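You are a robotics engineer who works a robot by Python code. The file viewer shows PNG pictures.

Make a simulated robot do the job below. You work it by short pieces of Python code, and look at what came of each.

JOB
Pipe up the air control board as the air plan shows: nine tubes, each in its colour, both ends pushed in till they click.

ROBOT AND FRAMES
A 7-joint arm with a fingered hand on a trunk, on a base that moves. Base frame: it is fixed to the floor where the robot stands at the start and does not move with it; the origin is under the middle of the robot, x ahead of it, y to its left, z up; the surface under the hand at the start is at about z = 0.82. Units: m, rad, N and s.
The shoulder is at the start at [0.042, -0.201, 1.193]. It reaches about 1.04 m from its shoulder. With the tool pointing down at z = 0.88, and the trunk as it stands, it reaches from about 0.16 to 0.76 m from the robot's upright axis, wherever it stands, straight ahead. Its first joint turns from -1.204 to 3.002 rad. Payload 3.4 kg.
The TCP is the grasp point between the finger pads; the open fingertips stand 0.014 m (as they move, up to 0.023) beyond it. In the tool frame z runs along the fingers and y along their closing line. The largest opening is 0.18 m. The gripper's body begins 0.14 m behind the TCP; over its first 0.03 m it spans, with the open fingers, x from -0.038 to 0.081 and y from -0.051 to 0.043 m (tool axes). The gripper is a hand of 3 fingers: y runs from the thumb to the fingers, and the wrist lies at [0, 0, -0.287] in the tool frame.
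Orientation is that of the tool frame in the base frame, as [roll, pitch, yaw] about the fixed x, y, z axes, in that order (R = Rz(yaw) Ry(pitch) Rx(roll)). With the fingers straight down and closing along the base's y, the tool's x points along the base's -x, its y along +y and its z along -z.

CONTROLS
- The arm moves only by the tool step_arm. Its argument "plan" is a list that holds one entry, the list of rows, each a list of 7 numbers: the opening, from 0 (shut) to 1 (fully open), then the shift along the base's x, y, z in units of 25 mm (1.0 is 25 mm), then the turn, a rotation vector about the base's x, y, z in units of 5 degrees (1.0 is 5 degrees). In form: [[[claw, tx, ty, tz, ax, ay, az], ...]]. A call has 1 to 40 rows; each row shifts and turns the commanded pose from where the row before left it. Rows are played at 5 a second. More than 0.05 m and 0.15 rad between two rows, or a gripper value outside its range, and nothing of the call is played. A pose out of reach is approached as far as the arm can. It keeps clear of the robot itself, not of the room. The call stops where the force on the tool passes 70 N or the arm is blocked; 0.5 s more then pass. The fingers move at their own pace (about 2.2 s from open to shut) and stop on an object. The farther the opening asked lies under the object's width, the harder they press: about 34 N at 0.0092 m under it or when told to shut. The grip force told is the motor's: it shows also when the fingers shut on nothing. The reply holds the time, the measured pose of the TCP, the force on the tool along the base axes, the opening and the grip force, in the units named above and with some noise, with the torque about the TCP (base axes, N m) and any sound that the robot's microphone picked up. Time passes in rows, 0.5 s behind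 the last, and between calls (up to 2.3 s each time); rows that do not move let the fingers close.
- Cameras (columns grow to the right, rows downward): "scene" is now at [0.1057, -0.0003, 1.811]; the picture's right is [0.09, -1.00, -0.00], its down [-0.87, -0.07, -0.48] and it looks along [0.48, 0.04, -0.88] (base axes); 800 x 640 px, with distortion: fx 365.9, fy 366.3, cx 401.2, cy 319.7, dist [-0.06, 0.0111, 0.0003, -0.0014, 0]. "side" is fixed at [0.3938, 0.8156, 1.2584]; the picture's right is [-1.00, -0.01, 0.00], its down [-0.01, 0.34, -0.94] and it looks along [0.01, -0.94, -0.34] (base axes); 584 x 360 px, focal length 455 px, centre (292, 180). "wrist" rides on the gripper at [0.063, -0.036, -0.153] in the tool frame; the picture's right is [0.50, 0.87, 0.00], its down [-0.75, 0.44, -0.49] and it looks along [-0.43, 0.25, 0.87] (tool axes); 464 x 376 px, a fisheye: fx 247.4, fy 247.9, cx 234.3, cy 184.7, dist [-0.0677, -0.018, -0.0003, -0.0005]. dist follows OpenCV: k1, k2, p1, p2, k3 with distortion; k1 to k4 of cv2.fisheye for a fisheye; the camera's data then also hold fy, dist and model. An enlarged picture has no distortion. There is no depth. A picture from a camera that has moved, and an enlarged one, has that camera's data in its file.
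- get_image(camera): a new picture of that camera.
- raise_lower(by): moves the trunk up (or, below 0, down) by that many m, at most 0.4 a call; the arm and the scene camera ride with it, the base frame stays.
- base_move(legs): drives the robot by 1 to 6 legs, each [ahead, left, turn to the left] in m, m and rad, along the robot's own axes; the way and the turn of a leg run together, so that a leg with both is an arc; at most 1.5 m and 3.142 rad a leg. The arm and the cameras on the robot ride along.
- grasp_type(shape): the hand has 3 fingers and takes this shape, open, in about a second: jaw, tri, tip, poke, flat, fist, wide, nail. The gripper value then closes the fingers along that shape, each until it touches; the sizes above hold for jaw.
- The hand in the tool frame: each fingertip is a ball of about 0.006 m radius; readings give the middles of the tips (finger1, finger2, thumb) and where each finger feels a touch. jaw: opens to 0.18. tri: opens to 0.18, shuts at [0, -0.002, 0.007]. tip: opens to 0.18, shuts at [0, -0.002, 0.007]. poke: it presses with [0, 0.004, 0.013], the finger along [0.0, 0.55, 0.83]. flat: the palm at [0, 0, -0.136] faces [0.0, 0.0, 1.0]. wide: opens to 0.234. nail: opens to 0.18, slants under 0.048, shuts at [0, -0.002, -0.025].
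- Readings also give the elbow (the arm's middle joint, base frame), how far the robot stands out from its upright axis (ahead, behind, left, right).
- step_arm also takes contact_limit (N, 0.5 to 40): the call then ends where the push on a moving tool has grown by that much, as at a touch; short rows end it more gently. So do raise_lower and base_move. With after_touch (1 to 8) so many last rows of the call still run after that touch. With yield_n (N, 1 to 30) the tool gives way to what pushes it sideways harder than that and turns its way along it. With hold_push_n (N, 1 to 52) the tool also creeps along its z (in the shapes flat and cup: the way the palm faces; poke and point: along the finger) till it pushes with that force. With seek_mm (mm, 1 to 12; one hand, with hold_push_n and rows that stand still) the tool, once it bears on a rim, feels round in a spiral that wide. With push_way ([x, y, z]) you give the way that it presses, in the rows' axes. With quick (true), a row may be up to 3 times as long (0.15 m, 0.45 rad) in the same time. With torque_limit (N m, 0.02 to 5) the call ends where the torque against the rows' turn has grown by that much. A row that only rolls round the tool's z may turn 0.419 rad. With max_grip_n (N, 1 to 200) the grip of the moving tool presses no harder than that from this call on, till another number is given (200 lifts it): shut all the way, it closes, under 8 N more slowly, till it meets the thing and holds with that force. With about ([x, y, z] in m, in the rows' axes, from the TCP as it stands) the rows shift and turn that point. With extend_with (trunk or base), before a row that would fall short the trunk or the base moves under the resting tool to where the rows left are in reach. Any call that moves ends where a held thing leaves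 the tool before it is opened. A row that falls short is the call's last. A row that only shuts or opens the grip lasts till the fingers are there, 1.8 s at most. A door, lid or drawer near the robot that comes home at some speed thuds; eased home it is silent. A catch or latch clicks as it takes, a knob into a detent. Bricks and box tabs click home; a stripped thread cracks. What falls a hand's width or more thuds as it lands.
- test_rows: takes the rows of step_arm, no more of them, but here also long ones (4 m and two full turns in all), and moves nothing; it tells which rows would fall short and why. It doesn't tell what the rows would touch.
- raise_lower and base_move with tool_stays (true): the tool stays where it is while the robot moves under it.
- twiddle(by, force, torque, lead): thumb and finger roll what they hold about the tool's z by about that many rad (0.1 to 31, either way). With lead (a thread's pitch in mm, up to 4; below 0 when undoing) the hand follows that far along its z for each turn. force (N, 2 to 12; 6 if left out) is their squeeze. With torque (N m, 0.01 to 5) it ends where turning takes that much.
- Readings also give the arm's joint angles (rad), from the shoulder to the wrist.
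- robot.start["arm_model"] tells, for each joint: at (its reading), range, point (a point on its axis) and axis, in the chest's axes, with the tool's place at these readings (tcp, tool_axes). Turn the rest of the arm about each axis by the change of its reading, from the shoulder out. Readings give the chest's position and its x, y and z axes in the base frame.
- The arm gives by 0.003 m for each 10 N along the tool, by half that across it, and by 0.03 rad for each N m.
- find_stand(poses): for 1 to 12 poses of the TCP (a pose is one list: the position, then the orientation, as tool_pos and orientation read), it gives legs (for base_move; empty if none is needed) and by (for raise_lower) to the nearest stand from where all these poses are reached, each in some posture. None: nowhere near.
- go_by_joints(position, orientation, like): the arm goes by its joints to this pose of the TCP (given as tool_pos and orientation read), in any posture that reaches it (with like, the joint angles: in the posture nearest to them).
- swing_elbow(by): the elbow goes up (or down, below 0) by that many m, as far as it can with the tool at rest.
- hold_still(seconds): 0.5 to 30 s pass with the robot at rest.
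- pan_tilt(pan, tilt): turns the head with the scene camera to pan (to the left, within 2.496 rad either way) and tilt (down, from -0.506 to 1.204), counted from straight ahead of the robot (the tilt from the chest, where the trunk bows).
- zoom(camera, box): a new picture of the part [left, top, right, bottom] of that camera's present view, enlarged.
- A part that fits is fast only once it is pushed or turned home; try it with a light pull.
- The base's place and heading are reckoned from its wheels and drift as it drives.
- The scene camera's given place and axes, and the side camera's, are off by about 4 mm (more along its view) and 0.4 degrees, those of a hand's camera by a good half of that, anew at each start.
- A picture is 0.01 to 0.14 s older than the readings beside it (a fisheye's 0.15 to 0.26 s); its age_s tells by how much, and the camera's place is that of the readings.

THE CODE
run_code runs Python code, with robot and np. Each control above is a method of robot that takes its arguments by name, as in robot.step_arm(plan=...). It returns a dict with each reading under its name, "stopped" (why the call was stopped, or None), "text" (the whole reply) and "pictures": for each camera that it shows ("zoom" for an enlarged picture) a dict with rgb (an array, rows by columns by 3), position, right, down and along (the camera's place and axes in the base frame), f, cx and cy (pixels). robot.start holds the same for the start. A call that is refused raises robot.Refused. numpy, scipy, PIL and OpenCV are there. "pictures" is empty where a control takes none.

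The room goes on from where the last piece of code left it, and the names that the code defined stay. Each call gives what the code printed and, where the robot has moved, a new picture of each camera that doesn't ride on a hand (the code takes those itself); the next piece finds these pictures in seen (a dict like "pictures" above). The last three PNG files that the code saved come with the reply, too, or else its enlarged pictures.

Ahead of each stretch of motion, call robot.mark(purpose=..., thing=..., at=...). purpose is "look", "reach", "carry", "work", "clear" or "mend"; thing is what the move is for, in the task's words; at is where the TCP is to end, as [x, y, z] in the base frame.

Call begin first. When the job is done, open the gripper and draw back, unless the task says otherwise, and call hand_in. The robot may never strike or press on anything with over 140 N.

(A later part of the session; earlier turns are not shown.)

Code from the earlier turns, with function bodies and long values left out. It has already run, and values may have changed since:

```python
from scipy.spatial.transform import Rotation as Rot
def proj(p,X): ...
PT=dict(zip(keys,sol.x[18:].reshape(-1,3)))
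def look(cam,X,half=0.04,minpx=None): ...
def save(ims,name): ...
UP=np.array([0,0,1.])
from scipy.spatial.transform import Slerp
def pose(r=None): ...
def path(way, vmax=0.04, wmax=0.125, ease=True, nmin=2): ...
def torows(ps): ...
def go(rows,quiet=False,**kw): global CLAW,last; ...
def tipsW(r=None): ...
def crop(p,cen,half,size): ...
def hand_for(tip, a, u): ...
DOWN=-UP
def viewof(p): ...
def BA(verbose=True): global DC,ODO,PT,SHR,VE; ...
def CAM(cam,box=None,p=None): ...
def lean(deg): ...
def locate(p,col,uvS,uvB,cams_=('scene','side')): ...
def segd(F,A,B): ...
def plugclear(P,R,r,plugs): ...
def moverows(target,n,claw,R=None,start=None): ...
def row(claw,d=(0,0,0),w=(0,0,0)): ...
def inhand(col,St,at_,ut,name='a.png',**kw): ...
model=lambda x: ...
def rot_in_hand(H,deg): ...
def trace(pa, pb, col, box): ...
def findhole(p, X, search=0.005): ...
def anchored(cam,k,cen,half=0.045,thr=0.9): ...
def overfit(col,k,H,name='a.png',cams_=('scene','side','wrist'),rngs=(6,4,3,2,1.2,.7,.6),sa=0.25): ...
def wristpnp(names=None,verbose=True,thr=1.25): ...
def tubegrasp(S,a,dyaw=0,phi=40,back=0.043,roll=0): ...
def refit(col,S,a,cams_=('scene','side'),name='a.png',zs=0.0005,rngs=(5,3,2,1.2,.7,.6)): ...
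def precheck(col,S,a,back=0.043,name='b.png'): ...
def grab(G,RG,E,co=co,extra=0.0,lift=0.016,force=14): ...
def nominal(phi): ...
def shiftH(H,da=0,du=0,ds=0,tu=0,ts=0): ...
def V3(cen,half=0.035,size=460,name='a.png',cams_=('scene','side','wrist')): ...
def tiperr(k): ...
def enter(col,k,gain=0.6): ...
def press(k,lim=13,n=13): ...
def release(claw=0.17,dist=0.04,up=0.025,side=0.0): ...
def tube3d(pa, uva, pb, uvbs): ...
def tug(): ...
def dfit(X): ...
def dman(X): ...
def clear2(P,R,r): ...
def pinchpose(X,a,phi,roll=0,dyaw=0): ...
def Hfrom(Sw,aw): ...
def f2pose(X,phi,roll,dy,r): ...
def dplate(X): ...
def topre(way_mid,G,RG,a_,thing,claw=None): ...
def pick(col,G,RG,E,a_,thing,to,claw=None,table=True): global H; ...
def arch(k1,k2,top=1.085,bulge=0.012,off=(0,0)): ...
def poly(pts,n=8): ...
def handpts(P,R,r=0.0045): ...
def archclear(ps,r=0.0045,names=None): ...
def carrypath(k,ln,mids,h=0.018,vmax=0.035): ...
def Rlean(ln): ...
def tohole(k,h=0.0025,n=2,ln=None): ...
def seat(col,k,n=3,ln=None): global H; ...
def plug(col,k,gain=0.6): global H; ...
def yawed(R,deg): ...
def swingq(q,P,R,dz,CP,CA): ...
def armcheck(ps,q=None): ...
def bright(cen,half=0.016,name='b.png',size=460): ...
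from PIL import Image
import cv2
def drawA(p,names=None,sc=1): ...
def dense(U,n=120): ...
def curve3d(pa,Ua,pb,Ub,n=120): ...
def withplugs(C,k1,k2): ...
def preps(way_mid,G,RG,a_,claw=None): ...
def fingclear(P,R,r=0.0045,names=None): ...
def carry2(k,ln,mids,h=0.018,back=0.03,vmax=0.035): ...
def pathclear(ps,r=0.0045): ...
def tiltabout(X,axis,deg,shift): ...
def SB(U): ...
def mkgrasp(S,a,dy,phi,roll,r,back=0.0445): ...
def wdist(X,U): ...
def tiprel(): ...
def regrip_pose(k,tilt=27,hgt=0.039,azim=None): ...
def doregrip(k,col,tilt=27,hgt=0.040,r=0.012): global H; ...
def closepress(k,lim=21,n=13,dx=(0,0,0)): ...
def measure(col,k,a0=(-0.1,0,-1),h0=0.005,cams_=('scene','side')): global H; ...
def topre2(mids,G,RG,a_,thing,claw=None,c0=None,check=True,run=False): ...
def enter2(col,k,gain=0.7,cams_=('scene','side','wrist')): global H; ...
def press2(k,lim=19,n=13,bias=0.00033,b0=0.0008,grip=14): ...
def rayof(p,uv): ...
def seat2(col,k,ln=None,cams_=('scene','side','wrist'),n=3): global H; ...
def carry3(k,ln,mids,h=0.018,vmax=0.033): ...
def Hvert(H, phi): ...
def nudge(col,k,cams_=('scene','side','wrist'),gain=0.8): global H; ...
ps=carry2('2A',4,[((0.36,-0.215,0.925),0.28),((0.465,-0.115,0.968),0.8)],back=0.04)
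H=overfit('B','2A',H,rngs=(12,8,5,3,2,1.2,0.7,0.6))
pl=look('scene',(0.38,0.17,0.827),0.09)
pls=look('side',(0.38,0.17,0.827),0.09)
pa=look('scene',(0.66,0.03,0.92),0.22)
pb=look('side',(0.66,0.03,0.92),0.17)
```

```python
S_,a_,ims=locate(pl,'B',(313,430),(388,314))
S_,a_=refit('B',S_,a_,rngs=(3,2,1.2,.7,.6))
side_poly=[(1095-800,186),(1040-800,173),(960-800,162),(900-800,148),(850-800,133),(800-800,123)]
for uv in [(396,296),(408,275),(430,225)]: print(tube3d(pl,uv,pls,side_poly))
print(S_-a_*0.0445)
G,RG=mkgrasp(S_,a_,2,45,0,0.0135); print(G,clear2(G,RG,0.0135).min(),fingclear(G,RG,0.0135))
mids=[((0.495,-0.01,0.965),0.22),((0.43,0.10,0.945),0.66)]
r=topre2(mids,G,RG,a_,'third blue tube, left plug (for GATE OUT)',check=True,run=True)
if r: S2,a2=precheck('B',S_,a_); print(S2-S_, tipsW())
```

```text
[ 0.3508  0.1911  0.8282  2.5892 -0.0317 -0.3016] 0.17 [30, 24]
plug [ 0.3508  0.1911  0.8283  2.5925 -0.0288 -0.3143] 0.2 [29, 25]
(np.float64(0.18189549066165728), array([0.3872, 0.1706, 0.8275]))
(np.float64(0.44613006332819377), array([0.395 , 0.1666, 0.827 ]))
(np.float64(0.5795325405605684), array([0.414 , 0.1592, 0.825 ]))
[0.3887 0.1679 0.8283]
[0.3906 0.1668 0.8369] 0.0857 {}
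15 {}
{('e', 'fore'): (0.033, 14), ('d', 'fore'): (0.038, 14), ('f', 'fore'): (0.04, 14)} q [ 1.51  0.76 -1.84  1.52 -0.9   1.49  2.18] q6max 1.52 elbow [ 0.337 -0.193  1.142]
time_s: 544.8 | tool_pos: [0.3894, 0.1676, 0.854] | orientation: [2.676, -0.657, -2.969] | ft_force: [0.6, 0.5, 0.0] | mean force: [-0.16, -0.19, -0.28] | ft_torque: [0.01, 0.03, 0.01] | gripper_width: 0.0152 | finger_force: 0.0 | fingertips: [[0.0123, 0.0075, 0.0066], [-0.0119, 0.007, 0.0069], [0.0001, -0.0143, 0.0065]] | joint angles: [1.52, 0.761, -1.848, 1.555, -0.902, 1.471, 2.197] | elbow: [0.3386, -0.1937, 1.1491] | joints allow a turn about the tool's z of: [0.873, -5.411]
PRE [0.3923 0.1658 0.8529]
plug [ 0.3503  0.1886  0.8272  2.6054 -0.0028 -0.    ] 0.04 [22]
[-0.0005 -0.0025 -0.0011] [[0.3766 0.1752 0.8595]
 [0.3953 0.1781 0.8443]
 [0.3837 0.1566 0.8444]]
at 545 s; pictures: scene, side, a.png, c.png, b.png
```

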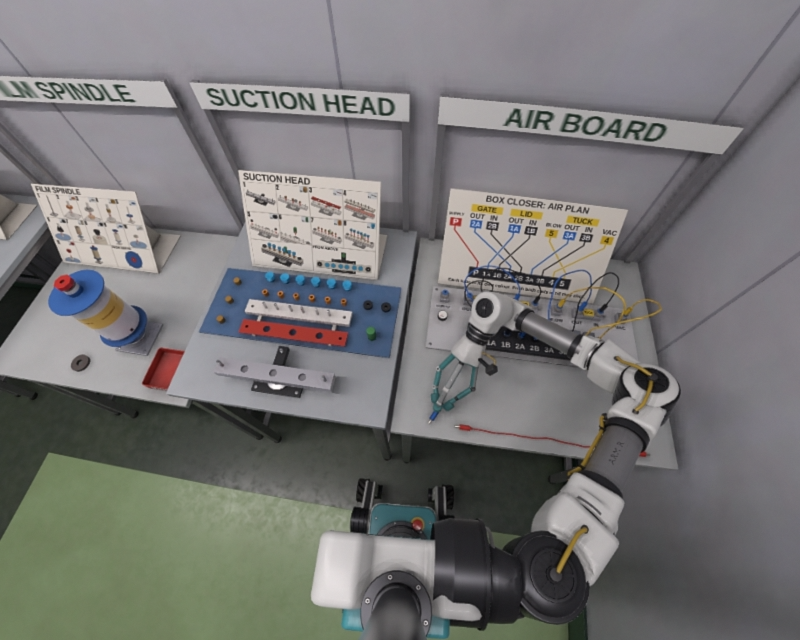

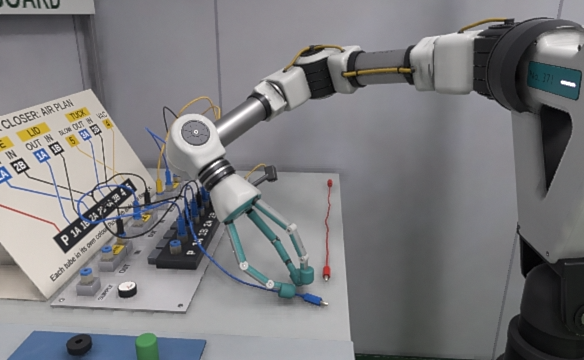

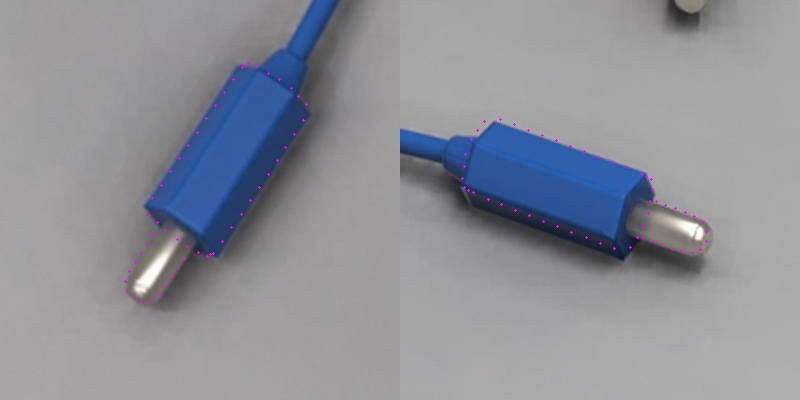

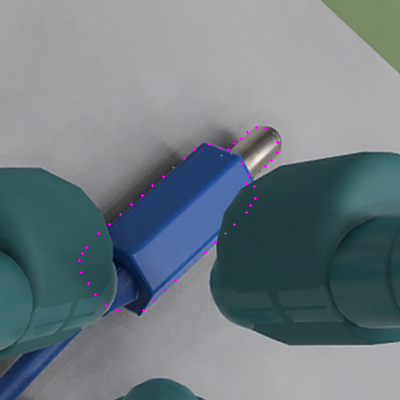

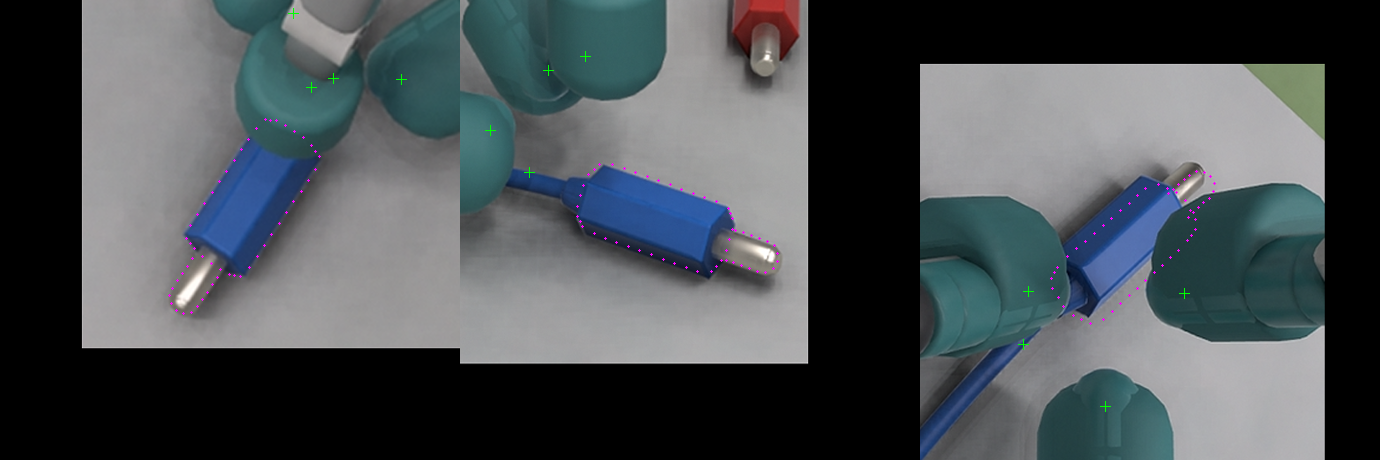

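```python
E=np.array([0.0005,0.0016,0])
pick('B',G,RG,E,a_,'blue tube to GATE OUT','GO')
print(H)
H0=dict(H); H=Hvert(H,39)
def carry4(tip,ln,mids,vmax=0.033):
    P,R=pose(); Ph,Rh=hand_for(np.array(tip),DOWN,lean(ln))
    Rm=Slerp([0,1],Rot.from_matrix([R,Rh]))
    way=[(P,R,0)]+[(np.array(X),(Rm(f).as_matrix() if np.isscalar(f) else f),0) for X,f in mids]+[(Ph,Rh,0)]
    return path(way,vmax=vmax,wmax=0.13)
ps=carry4((0.702,0.088,0.955),30,[((0.43,0.17,0.965),0.3),((0.53,0.165,1.06),0.8),((0.635,0.135,1.075),1.0),((0.683,0.10,1.05),1.0)])
pathclear(ps); archclear(ps); q=armcheck(ps)
```

```text
down [0.3921, 0.165, 0.8367] [0.0, 0.0, 0.9] [[0.3793, 0.1726, 0.8422], [0.3979, 0.1755, 0.827], [0.3864, 0.1557, 0.8271]] [None, None, [0.385, 0.1558, 0.8192]]
shut [0.3928, 0.1625, 0.8337] [-0.7, -1.2, 4.5] [[0.3857, 0.1683, 0.8311], [0.3922, 0.1707, 0.8269], [0.3885, 0.1624, 0.8279]] []
up [0.3963, 0.162, 0.8721] [[0.0031, 0.0036, 0.0082], [-0.0055, 0.0042, 0.0072], [-0.0002, -0.0039, 0.0072]]
plug [0.354  0.1902 0.8546] [-0.824  0.498 -0.268] roll -0.34 0.11 [28, 30, 14]
tips (along,up,side) [[-0.0443, 0.0031, -0.001], [-0.0485, -0.0026, 0.004], [-0.0485, -0.0021, -0.0057]] phi 29.5
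{'S': array([0.0184, 0.0151, 0.0482]), 'a': array([0.4106, 0.2732, 0.8699]), 'u': array([ 0.7519,  0.4382, -0.4925])}
19 {}
{} q [ 2.1   0.47 -2.    1.55 -1.84  1.44  2.69] q6max 1.6 elbow [ 0.369 -0.099  1.337]
at 550 s; pictures: scene, side, b.png, a.png
```

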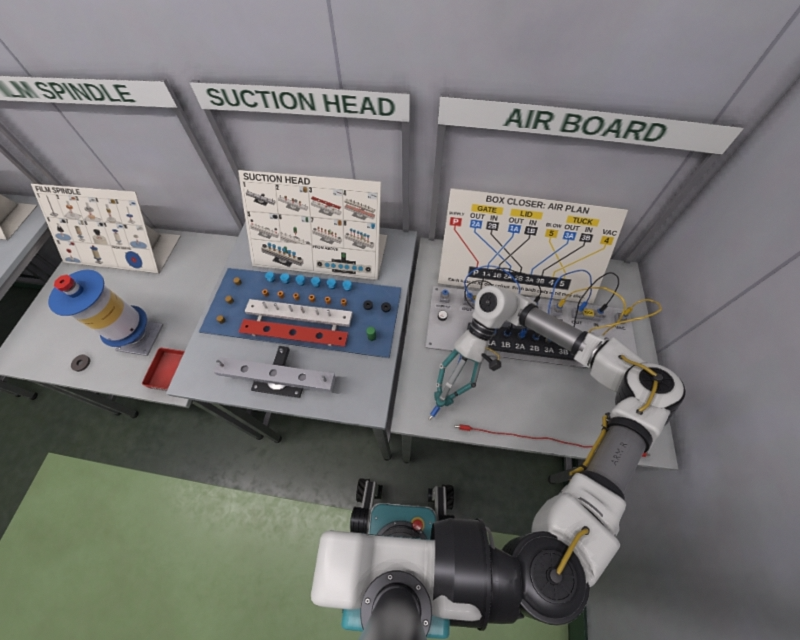

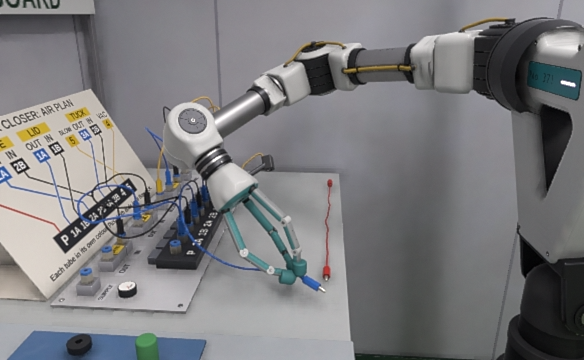

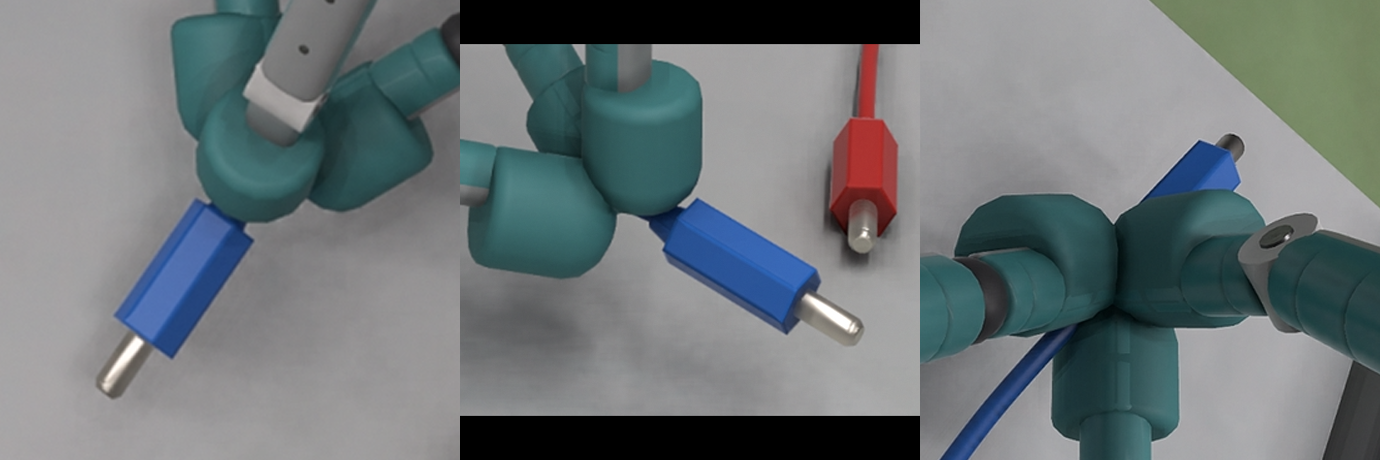

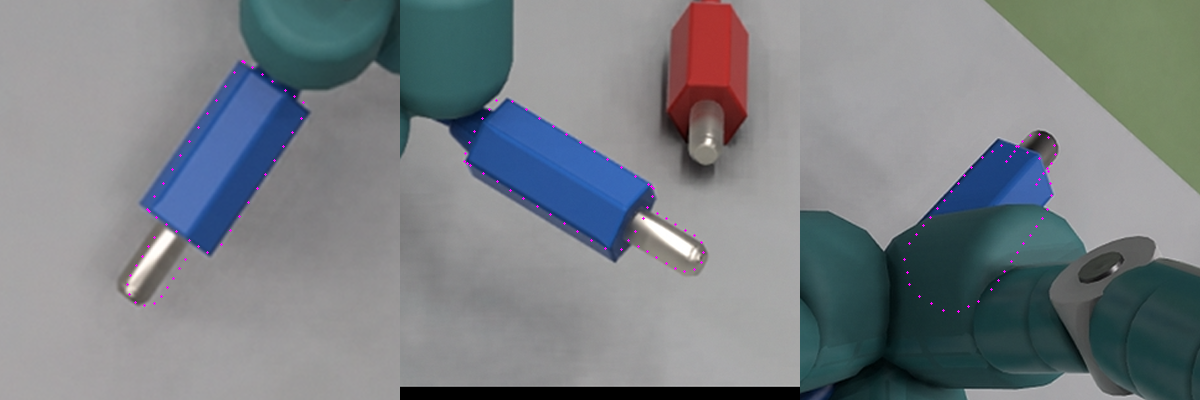

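```python
r=go(torows(ps)+[row(0)]*2)
H=inhand('B',H['S'],H['a'],H['u'],rngs=(12,8,5,3,2,1.2,0.7,0.6)); P,R=pose(); print('tip',P+R@(H['S']+H['a']*0.013))
pa=look('scene',(0.69,0.06,0.96),0.22); pb=look('side',(0.69,0.06,0.98),0.18); save([drawA(pa),drawA(pb,sc=1.3)],'b.png')
w=robot.get_image(camera='wrist')['pictures']['wrist']; Image.fromarray(w['rgb']).resize((928,752),Image.LANCZOS).save('c.png')
```

```text
time_s: 553.7 | tool_pos: [0.6964, 0.0898, 1.0206] | orientation: [-2.728, 0.557, -3.08] | ft_force: [0.2, 0.2, -0.5] | mean force: [-0.22, 0.08, -0.61] | ft_torque: [-0.03, 0.02, -0.01] | gripper_width: 0.0 | finger_force: 6.2 | fingertips: [[0.002, 0.0037, 0.0079], [-0.0055, 0.0042, 0.0072], [-0.0003, -0.0041, 0.0082]] | joint angles: [2.112, 0.463, -2.0, 1.559, -1.836, 1.445, 2.704] | elbow: [0.3665, -0.0962, 1.3425] | joints allow a turn about the tool's z of: [0.349, -5.585]
plug [0.7015 0.0859 0.9697] [-0.04  -0.004 -0.999] roll 0.0 0.1 [9, 27, 15]
tips (along,up,side) [[-0.0424, 0.0055, 0.0013], [-0.047, 0.0012, 0.0055], [-0.046, 0.0008, -0.0043]] phi 40.7
tip [0.7009 0.0858 0.9567]
at 554 s; pictures: scene, side, a.png, b.png, c.png
```

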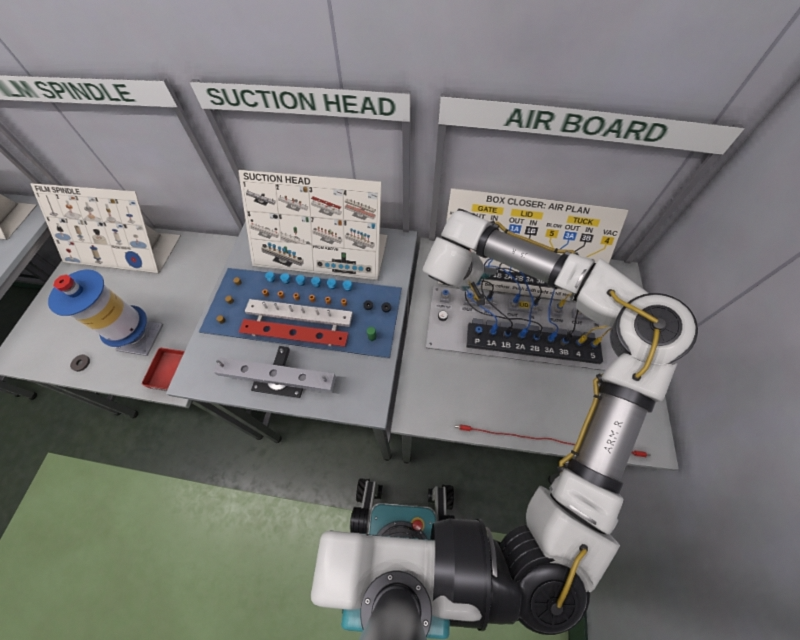

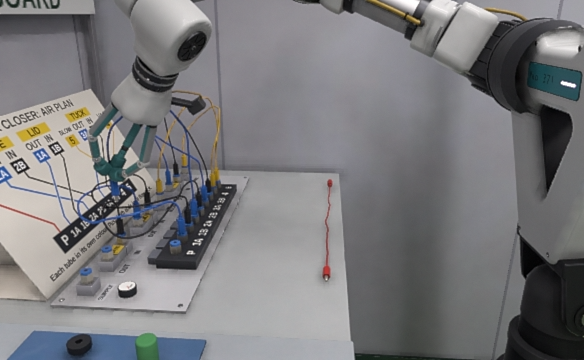

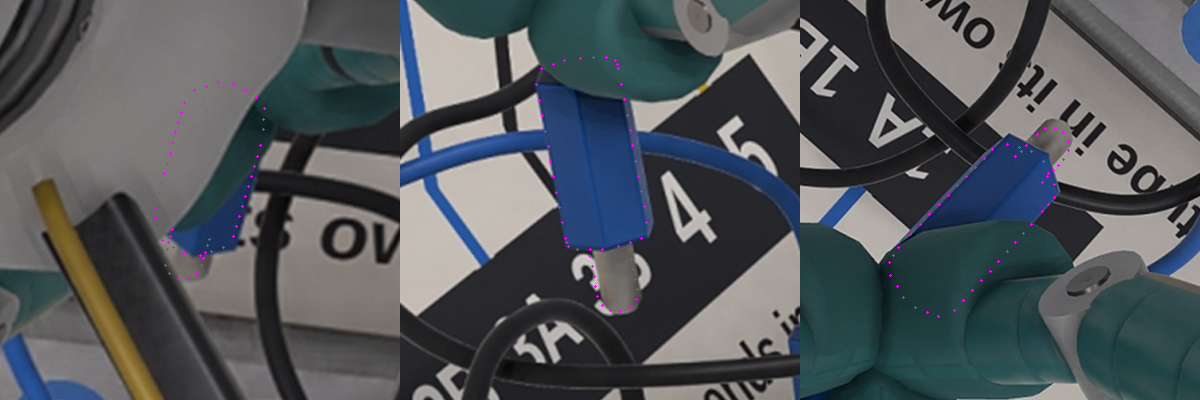

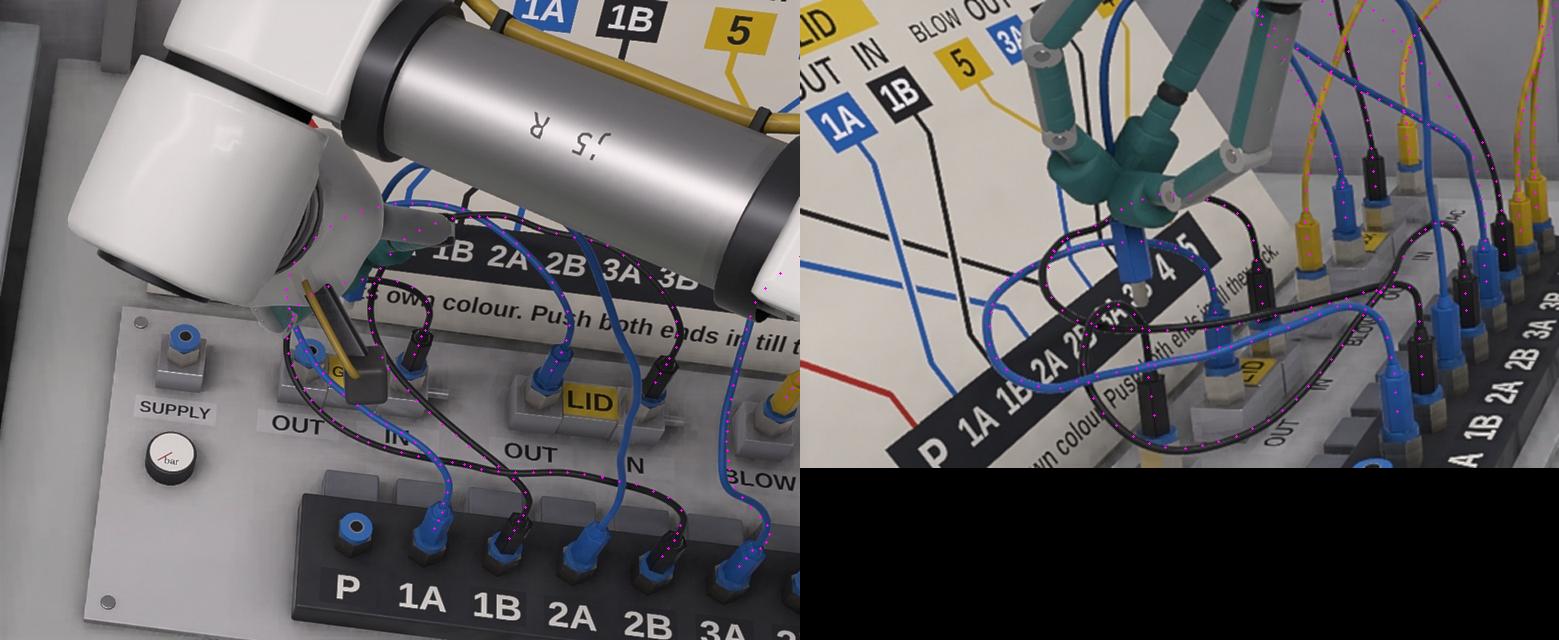

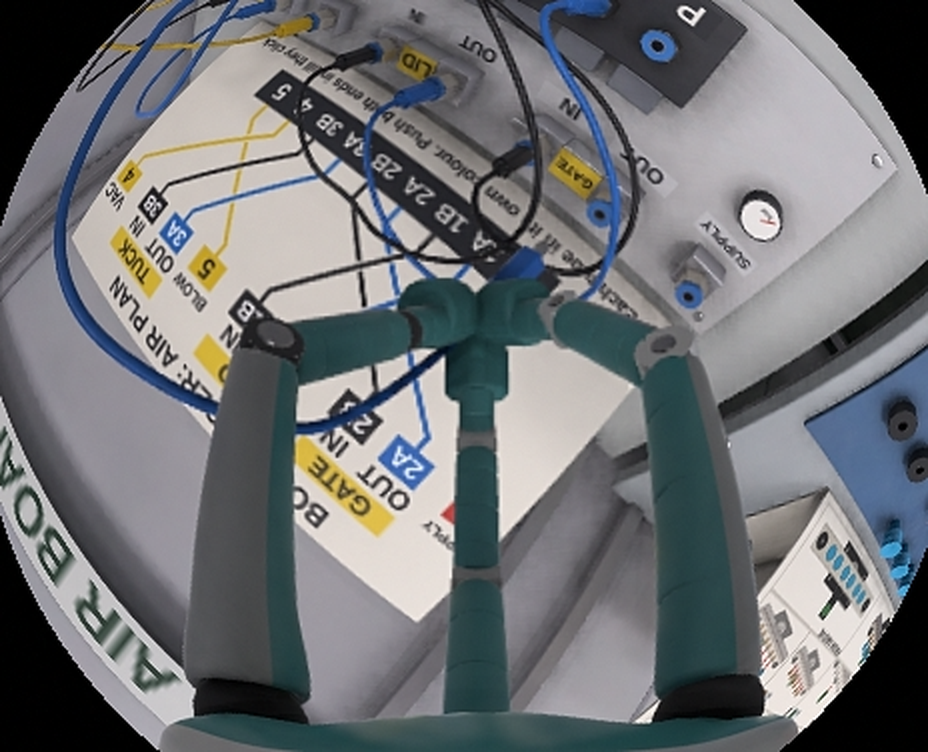

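```python
P,R=pose(); way=[(P,R,0)]
for tip in [(0.703,0.088,0.93),(0.711,0.089,0.9),tuple(PT['GO']+UP*0.008)]:
    Ph,Rh=hand_for(np.array(tip),DOWN,lean(28)); way.append((Ph,Rh,0))
ps=path(way,vmax=0.016,wmax=0.1); armcheck(ps)
r=go(torows(ps)+[row(0)]*2)
H=overfit('B','GO',H,rngs=(8,5,3,2,1.2,0.7,0.6),cams_=('side','wrist')); print(tiprel())
bright(PT['GO']+UP*0.02,half=0.04);
```

```text
{} q [ 1.98  0.43 -2.05  1.52 -1.98  1.31  2.77] q6max 1.43 elbow [ 0.389 -0.086  1.296]
time_s: 556.5 | tool_pos: [0.7222, 0.0929, 0.9418] | orientation: [-2.729, 0.599, -3.038] | ft_force: [-0.1, 0.1, -1.0] | mean force: [0.16, 0.08, -0.1] | ft_torque: [0.04, -0.01, 0.03] | gripper_width: 0.0 | finger_force: 6.4 | fingertips: [[0.002, 0.0037, 0.0079], [-0.0049, 0.0039, 0.008], [-0.0003, -0.0041, 0.0082]] | joint angles: [1.984, 0.435, -2.047, 1.534, -1.981, 1.318, 2.779] | elbow: [0.3883, -0.0857, 1.2961] | joints allow a turn about the tool's z of: [0.349, -5.76]
side hole shift mm [0.3 0.2] score 1.1
wrist hole shift mm [-5.7  5.7] score 0.47
tip-hole mm [-1.1 -0.4  9.9] axis [-0.011 -0.031 -0.999] fit 0.07 [17, 12] [ 0.     0.002  0.001 -0.004 -0.032  0.766]
[[-42.7   3.7  -0.2]
 [-46.5  -0.9   3.3]
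 [-46.1  -1.   -5.9]]
at 557 s; pictures: scene, side, a.png, b.png
```

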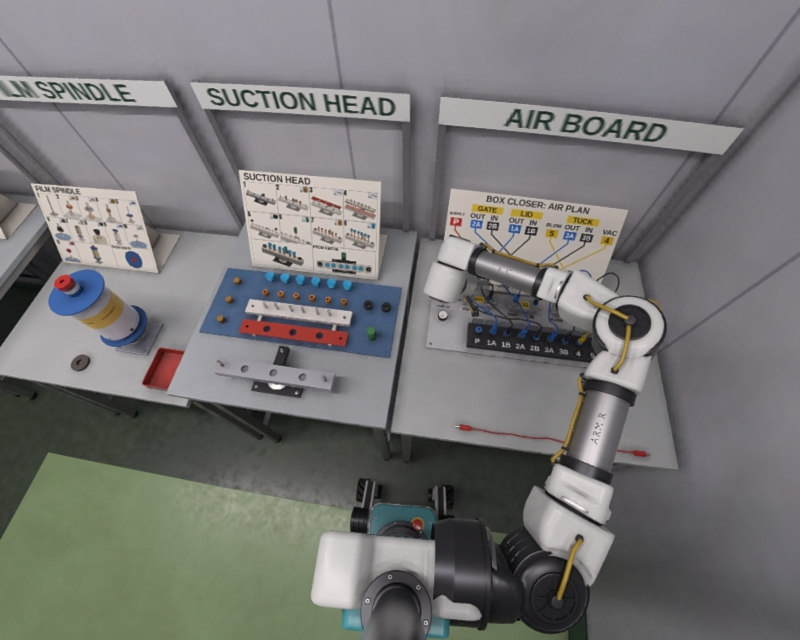

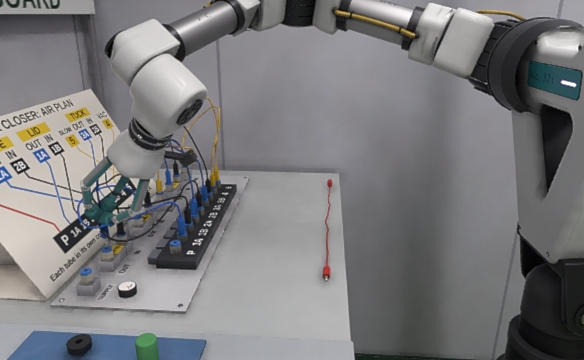

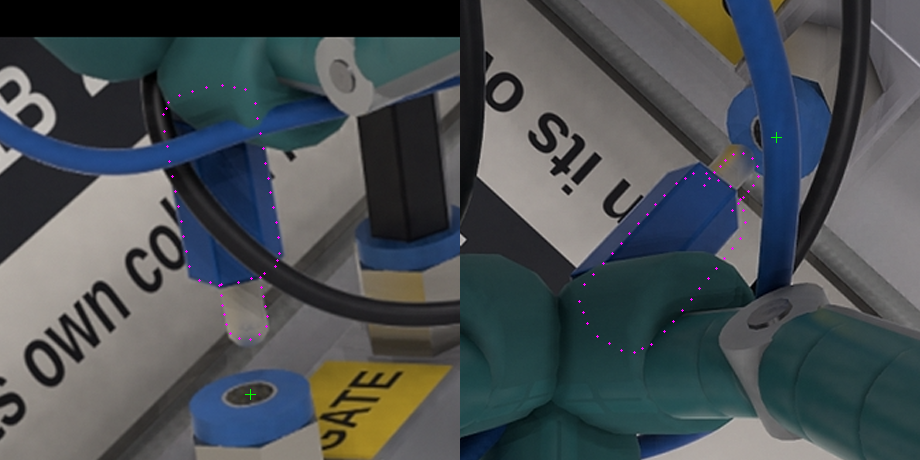

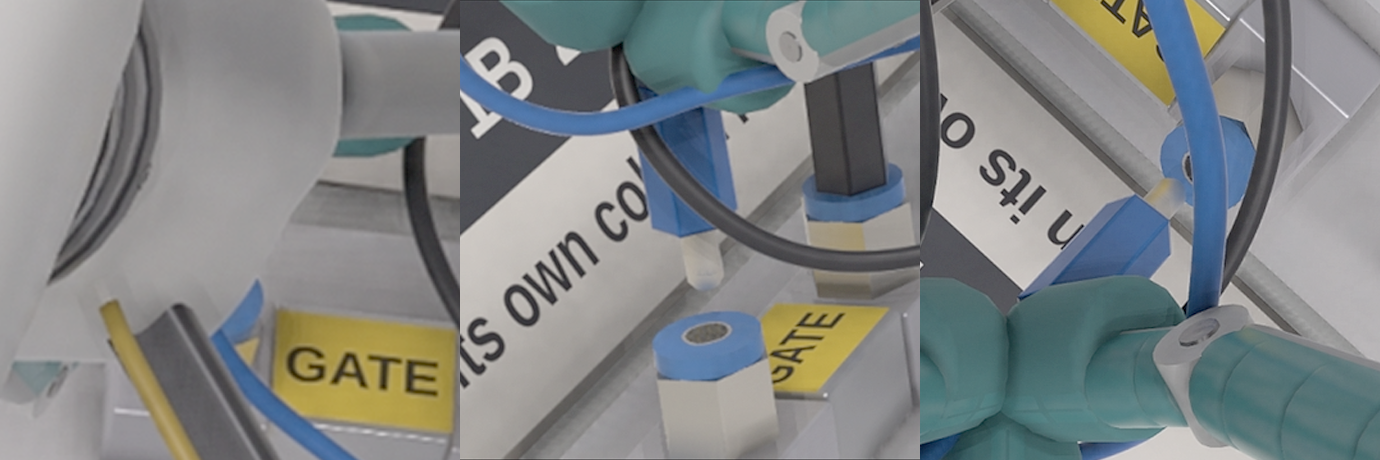

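```python
def ringov(cam,k,half=0.02,size=700,p=None):
    p=look(cam,PT[k]+UP*0.006,half+0.004) if p is None else p
    q=crop(p,PT[k]+UP*0.006,half,size); im=np.ascontiguousarray((255*(q['rgb']/255.)**0.7).astype(np.uint8))
    for rad in (0.0035,0.0088):
        for t in np.linspace(0,2*np.pi,40):
            u=np.ravel(proj(q,PT[k]+rad*np.array([np.cos(t),np.sin(t),0])))[:2]; cv2.circle(im,(int(round(u[0])),int(round(u[1]))),1,(0,255,0),-1)
    return im,q
a1,q1=ringov('wrist','GO'); a2,q2=ringov('side','GO'); save([a1,a2],'a.png')
```

```text
at 557 s; pictures: a.png
```

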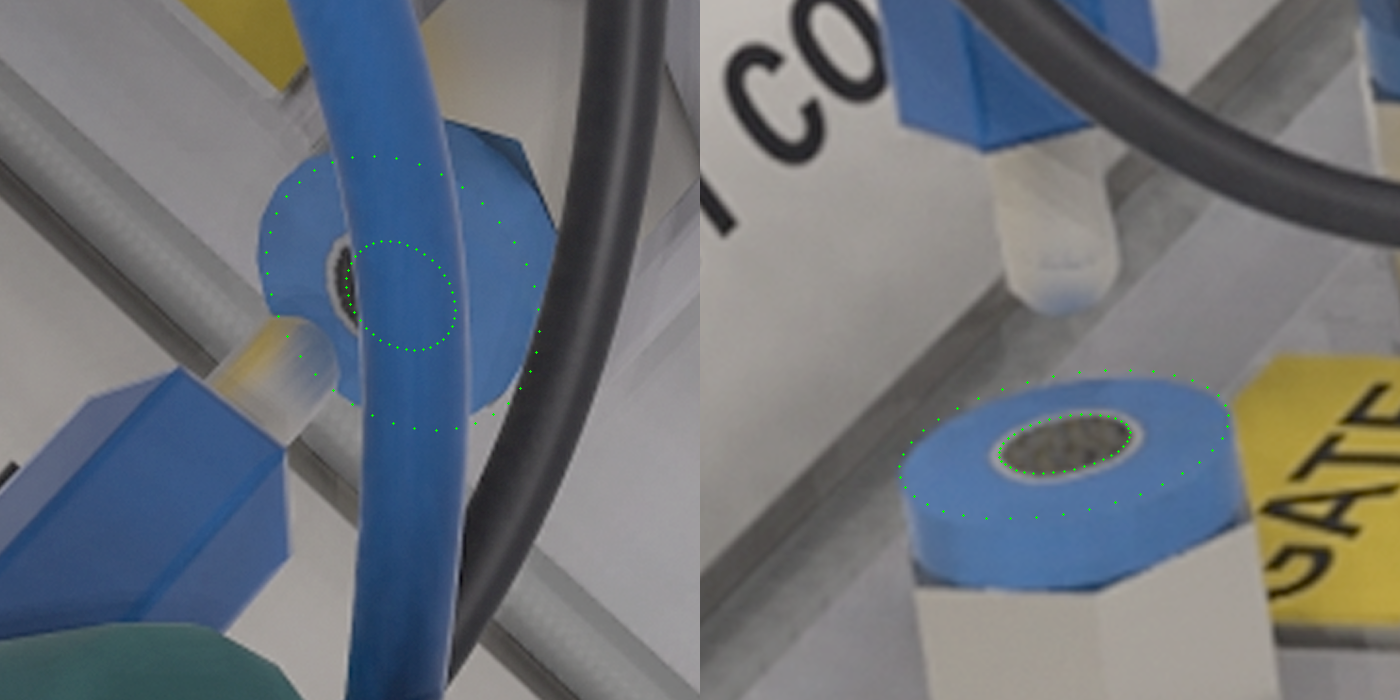

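```python
def tri2(p,u,q,v):
    C1,d1=rayof(p,u);C2,d2=rayof(q,v); s=np.linalg.lstsq(np.array([d1,-d2]).T,C2-C1,rcond=None)[0]
    A=C1+d1*s[0];B=C2+d2*s[1]; return (A+B)/2,np.linalg.norm(A-B)
print(q1.get('model'),q1.get('dist'))
X,res=tri2(q1,(290+12,362+11),q2,(363-1,262-2)); print(((X-PT['GO'])*1000).round(1),res*1000)
_anch=anchored
def anchored(cam,k,cen,half=0.045,thr=0.9):
    p=_anch(cam,k,cen,half,thr)
    if cam=='wrist' and MANUAL.get(k) is not None:
        p=look(cam,cen,half); sc=p['f']/((PT[k]-p['position'])@p['along']); p['cx']+=MANUAL[k][0]*sc; p['cy']+=MANUAL[k][1]*sc
    return p
MANUAL={'GO':(-0.0007,-0.0006)}
P,R=pose(); H['S']=R.T@(X+UP*0.010-P); H['a']=R.T@DOWN
H=overfit('B','GO',H,rngs=(4,3,2,1.2,0.7,0.6),cams_=('side','wrist')); print(tiprel())
```

```text
None None
[-1.1 -1.  11.2] 0.22230982640299113
side hole shift mm [0.  0.3] score 1.11
wrist hole shift mm [-5.7  5.7] score 0.47
tip-hole mm [-1.9  0.7 10.5] axis [-0.014 -0.025 -1.   ] fit 0.07 [17, 11] [-0.002  0.002  0.002 -0.001 -0.029  0.771]
[[-42.1   2.7  -0.6]
 [-45.9  -1.8   3. ]
 [-45.6  -1.9  -6.2]]
at 557 s; pictures: a.png
```

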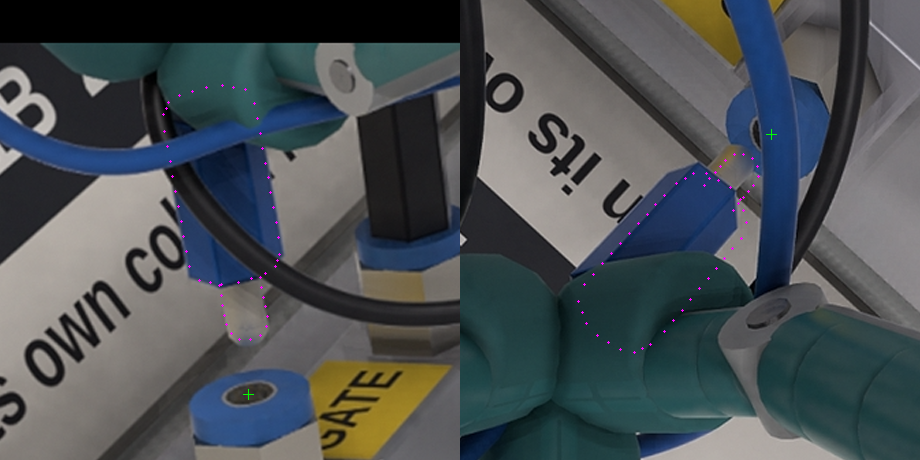

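```python
P,R=pose(); H=dict(S=R.T@(X+UP*0.010-P),a=R.T@DOWN,u=R.T@lean(28)); print(tiprel())
robot.mark(purpose='work',thing='blue plug into GATE OUT',at=list(map(float,PT['GO']+UP*0.045)))
e=tiperr('GO'); z0=P[2]
r=go([row(0,(0.001,0.0009,-0.003)),row(0,(0,0,-0.002))]+[row(0,-UP*0.002)]*8,contact_limit=4)
print('depth',(z0-pose()[0][2]-e[2])*1000)
a1,q1=ringov('wrist','GO',0.025); a2,q2=ringov('side','GO',0.025); save([a1,a2],'a.png')
```

```text
[[-44.4   4.4   2. ]
 [-48.2  -0.1   5.7]
 [-48.1  -0.3  -3.5]]
time_s: 558.9 | tool_pos: [0.7224, 0.0947, 0.9247] | orientation: [-2.729, 0.599, -3.038] | ft_force: [0.1, 0.3, 0.7] | ft_torque: [-0.02, 0.02, 0.02] | gripper_width: 0.0 | finger_force: 11.9 | fingertips: [[0.002, 0.0025, 0.0076], [-0.0047, 0.0041, 0.0076], [-0.0003, -0.0041, 0.0082]] | joint angles: [1.957, 0.429, -2.051, 1.527, -2.002, 1.309, 2.794] | elbow: [0.3918, -0.0848, 1.2882] | joints allow a turn about the tool's z of: [0.349, -5.76] | stopped in row 10: the force on the tool changed by as much as was asked; the commanded pose now lies on the row's line, as far along as the tool got
depth 8.930398205081902
at 559 s; pictures: scene, side, a.png
```

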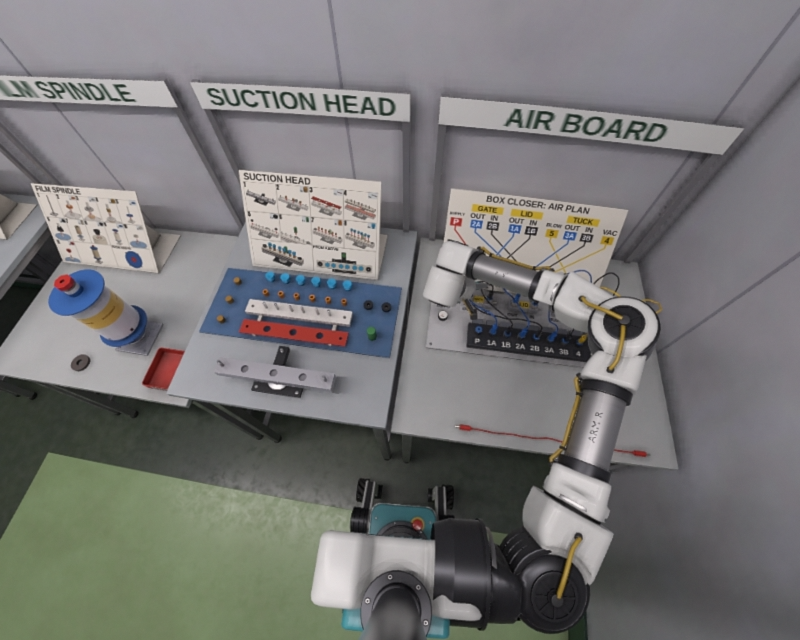

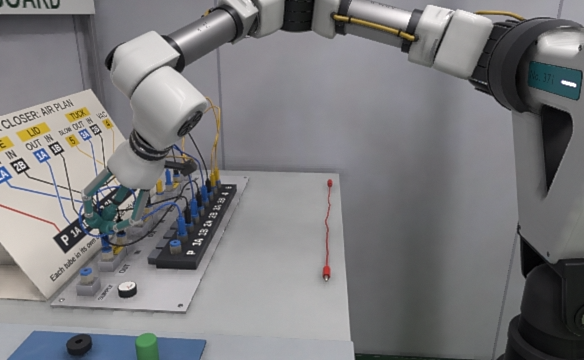

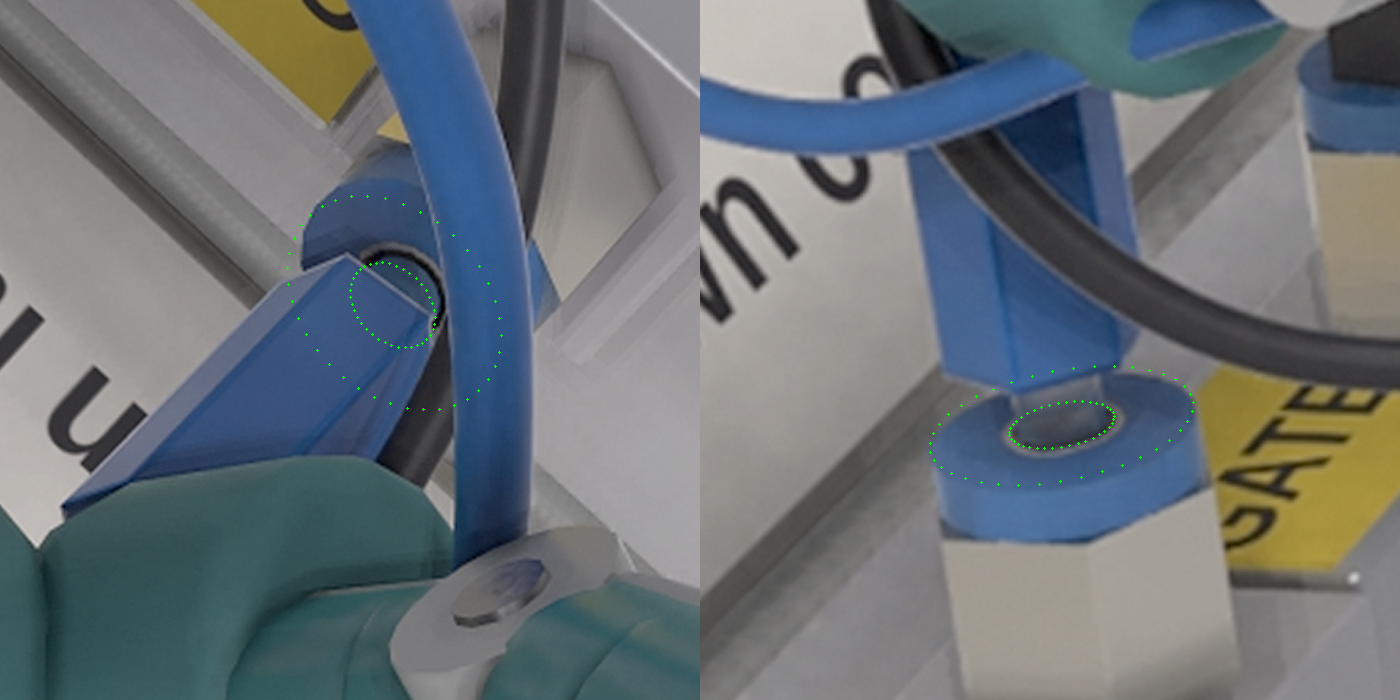

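```python
ok=press2('GO',n=12)
pb=look('side',(0.69,0.06,0.95),0.16); Image.fromarray(cv2.resize(pb['rgb'],None,fx=2,fy=2,interpolation=cv2.INTER_CUBIC)).save('a.png')
w=robot.get_image(camera='wrist')['pictures']['wrist']; Image.fromarray(w['rgb']).resize((928,752),Image.LANCZOS).save('c.png')
```

```text
time_s: 561.6 | tool_pos: [0.7168, 0.1002, 0.9063] | orientation: [-2.728, 0.603, -3.034] | ft_force: [-2.4, 3.1, 7.3] | ft_torque: [-0.07, -0.06, 0.01] | gripper_width: 0.0 | finger_force: 13.6 | fingertips: [[0.0009, 0.0045, 0.0081], [-0.003, 0.0054, 0.0081], [-0.0009, -0.003, 0.0065]] | joint angles: [1.927, 0.419, -2.056, 1.536, -2.035, 1.304, 2.833] | elbow: [0.3972, -0.0809, 1.2821] | joints allow a turn about the tool's z of: [0.175, -5.934]
snap False
at 562 s; pictures: scene, side, b.png, a.png, c.png
```

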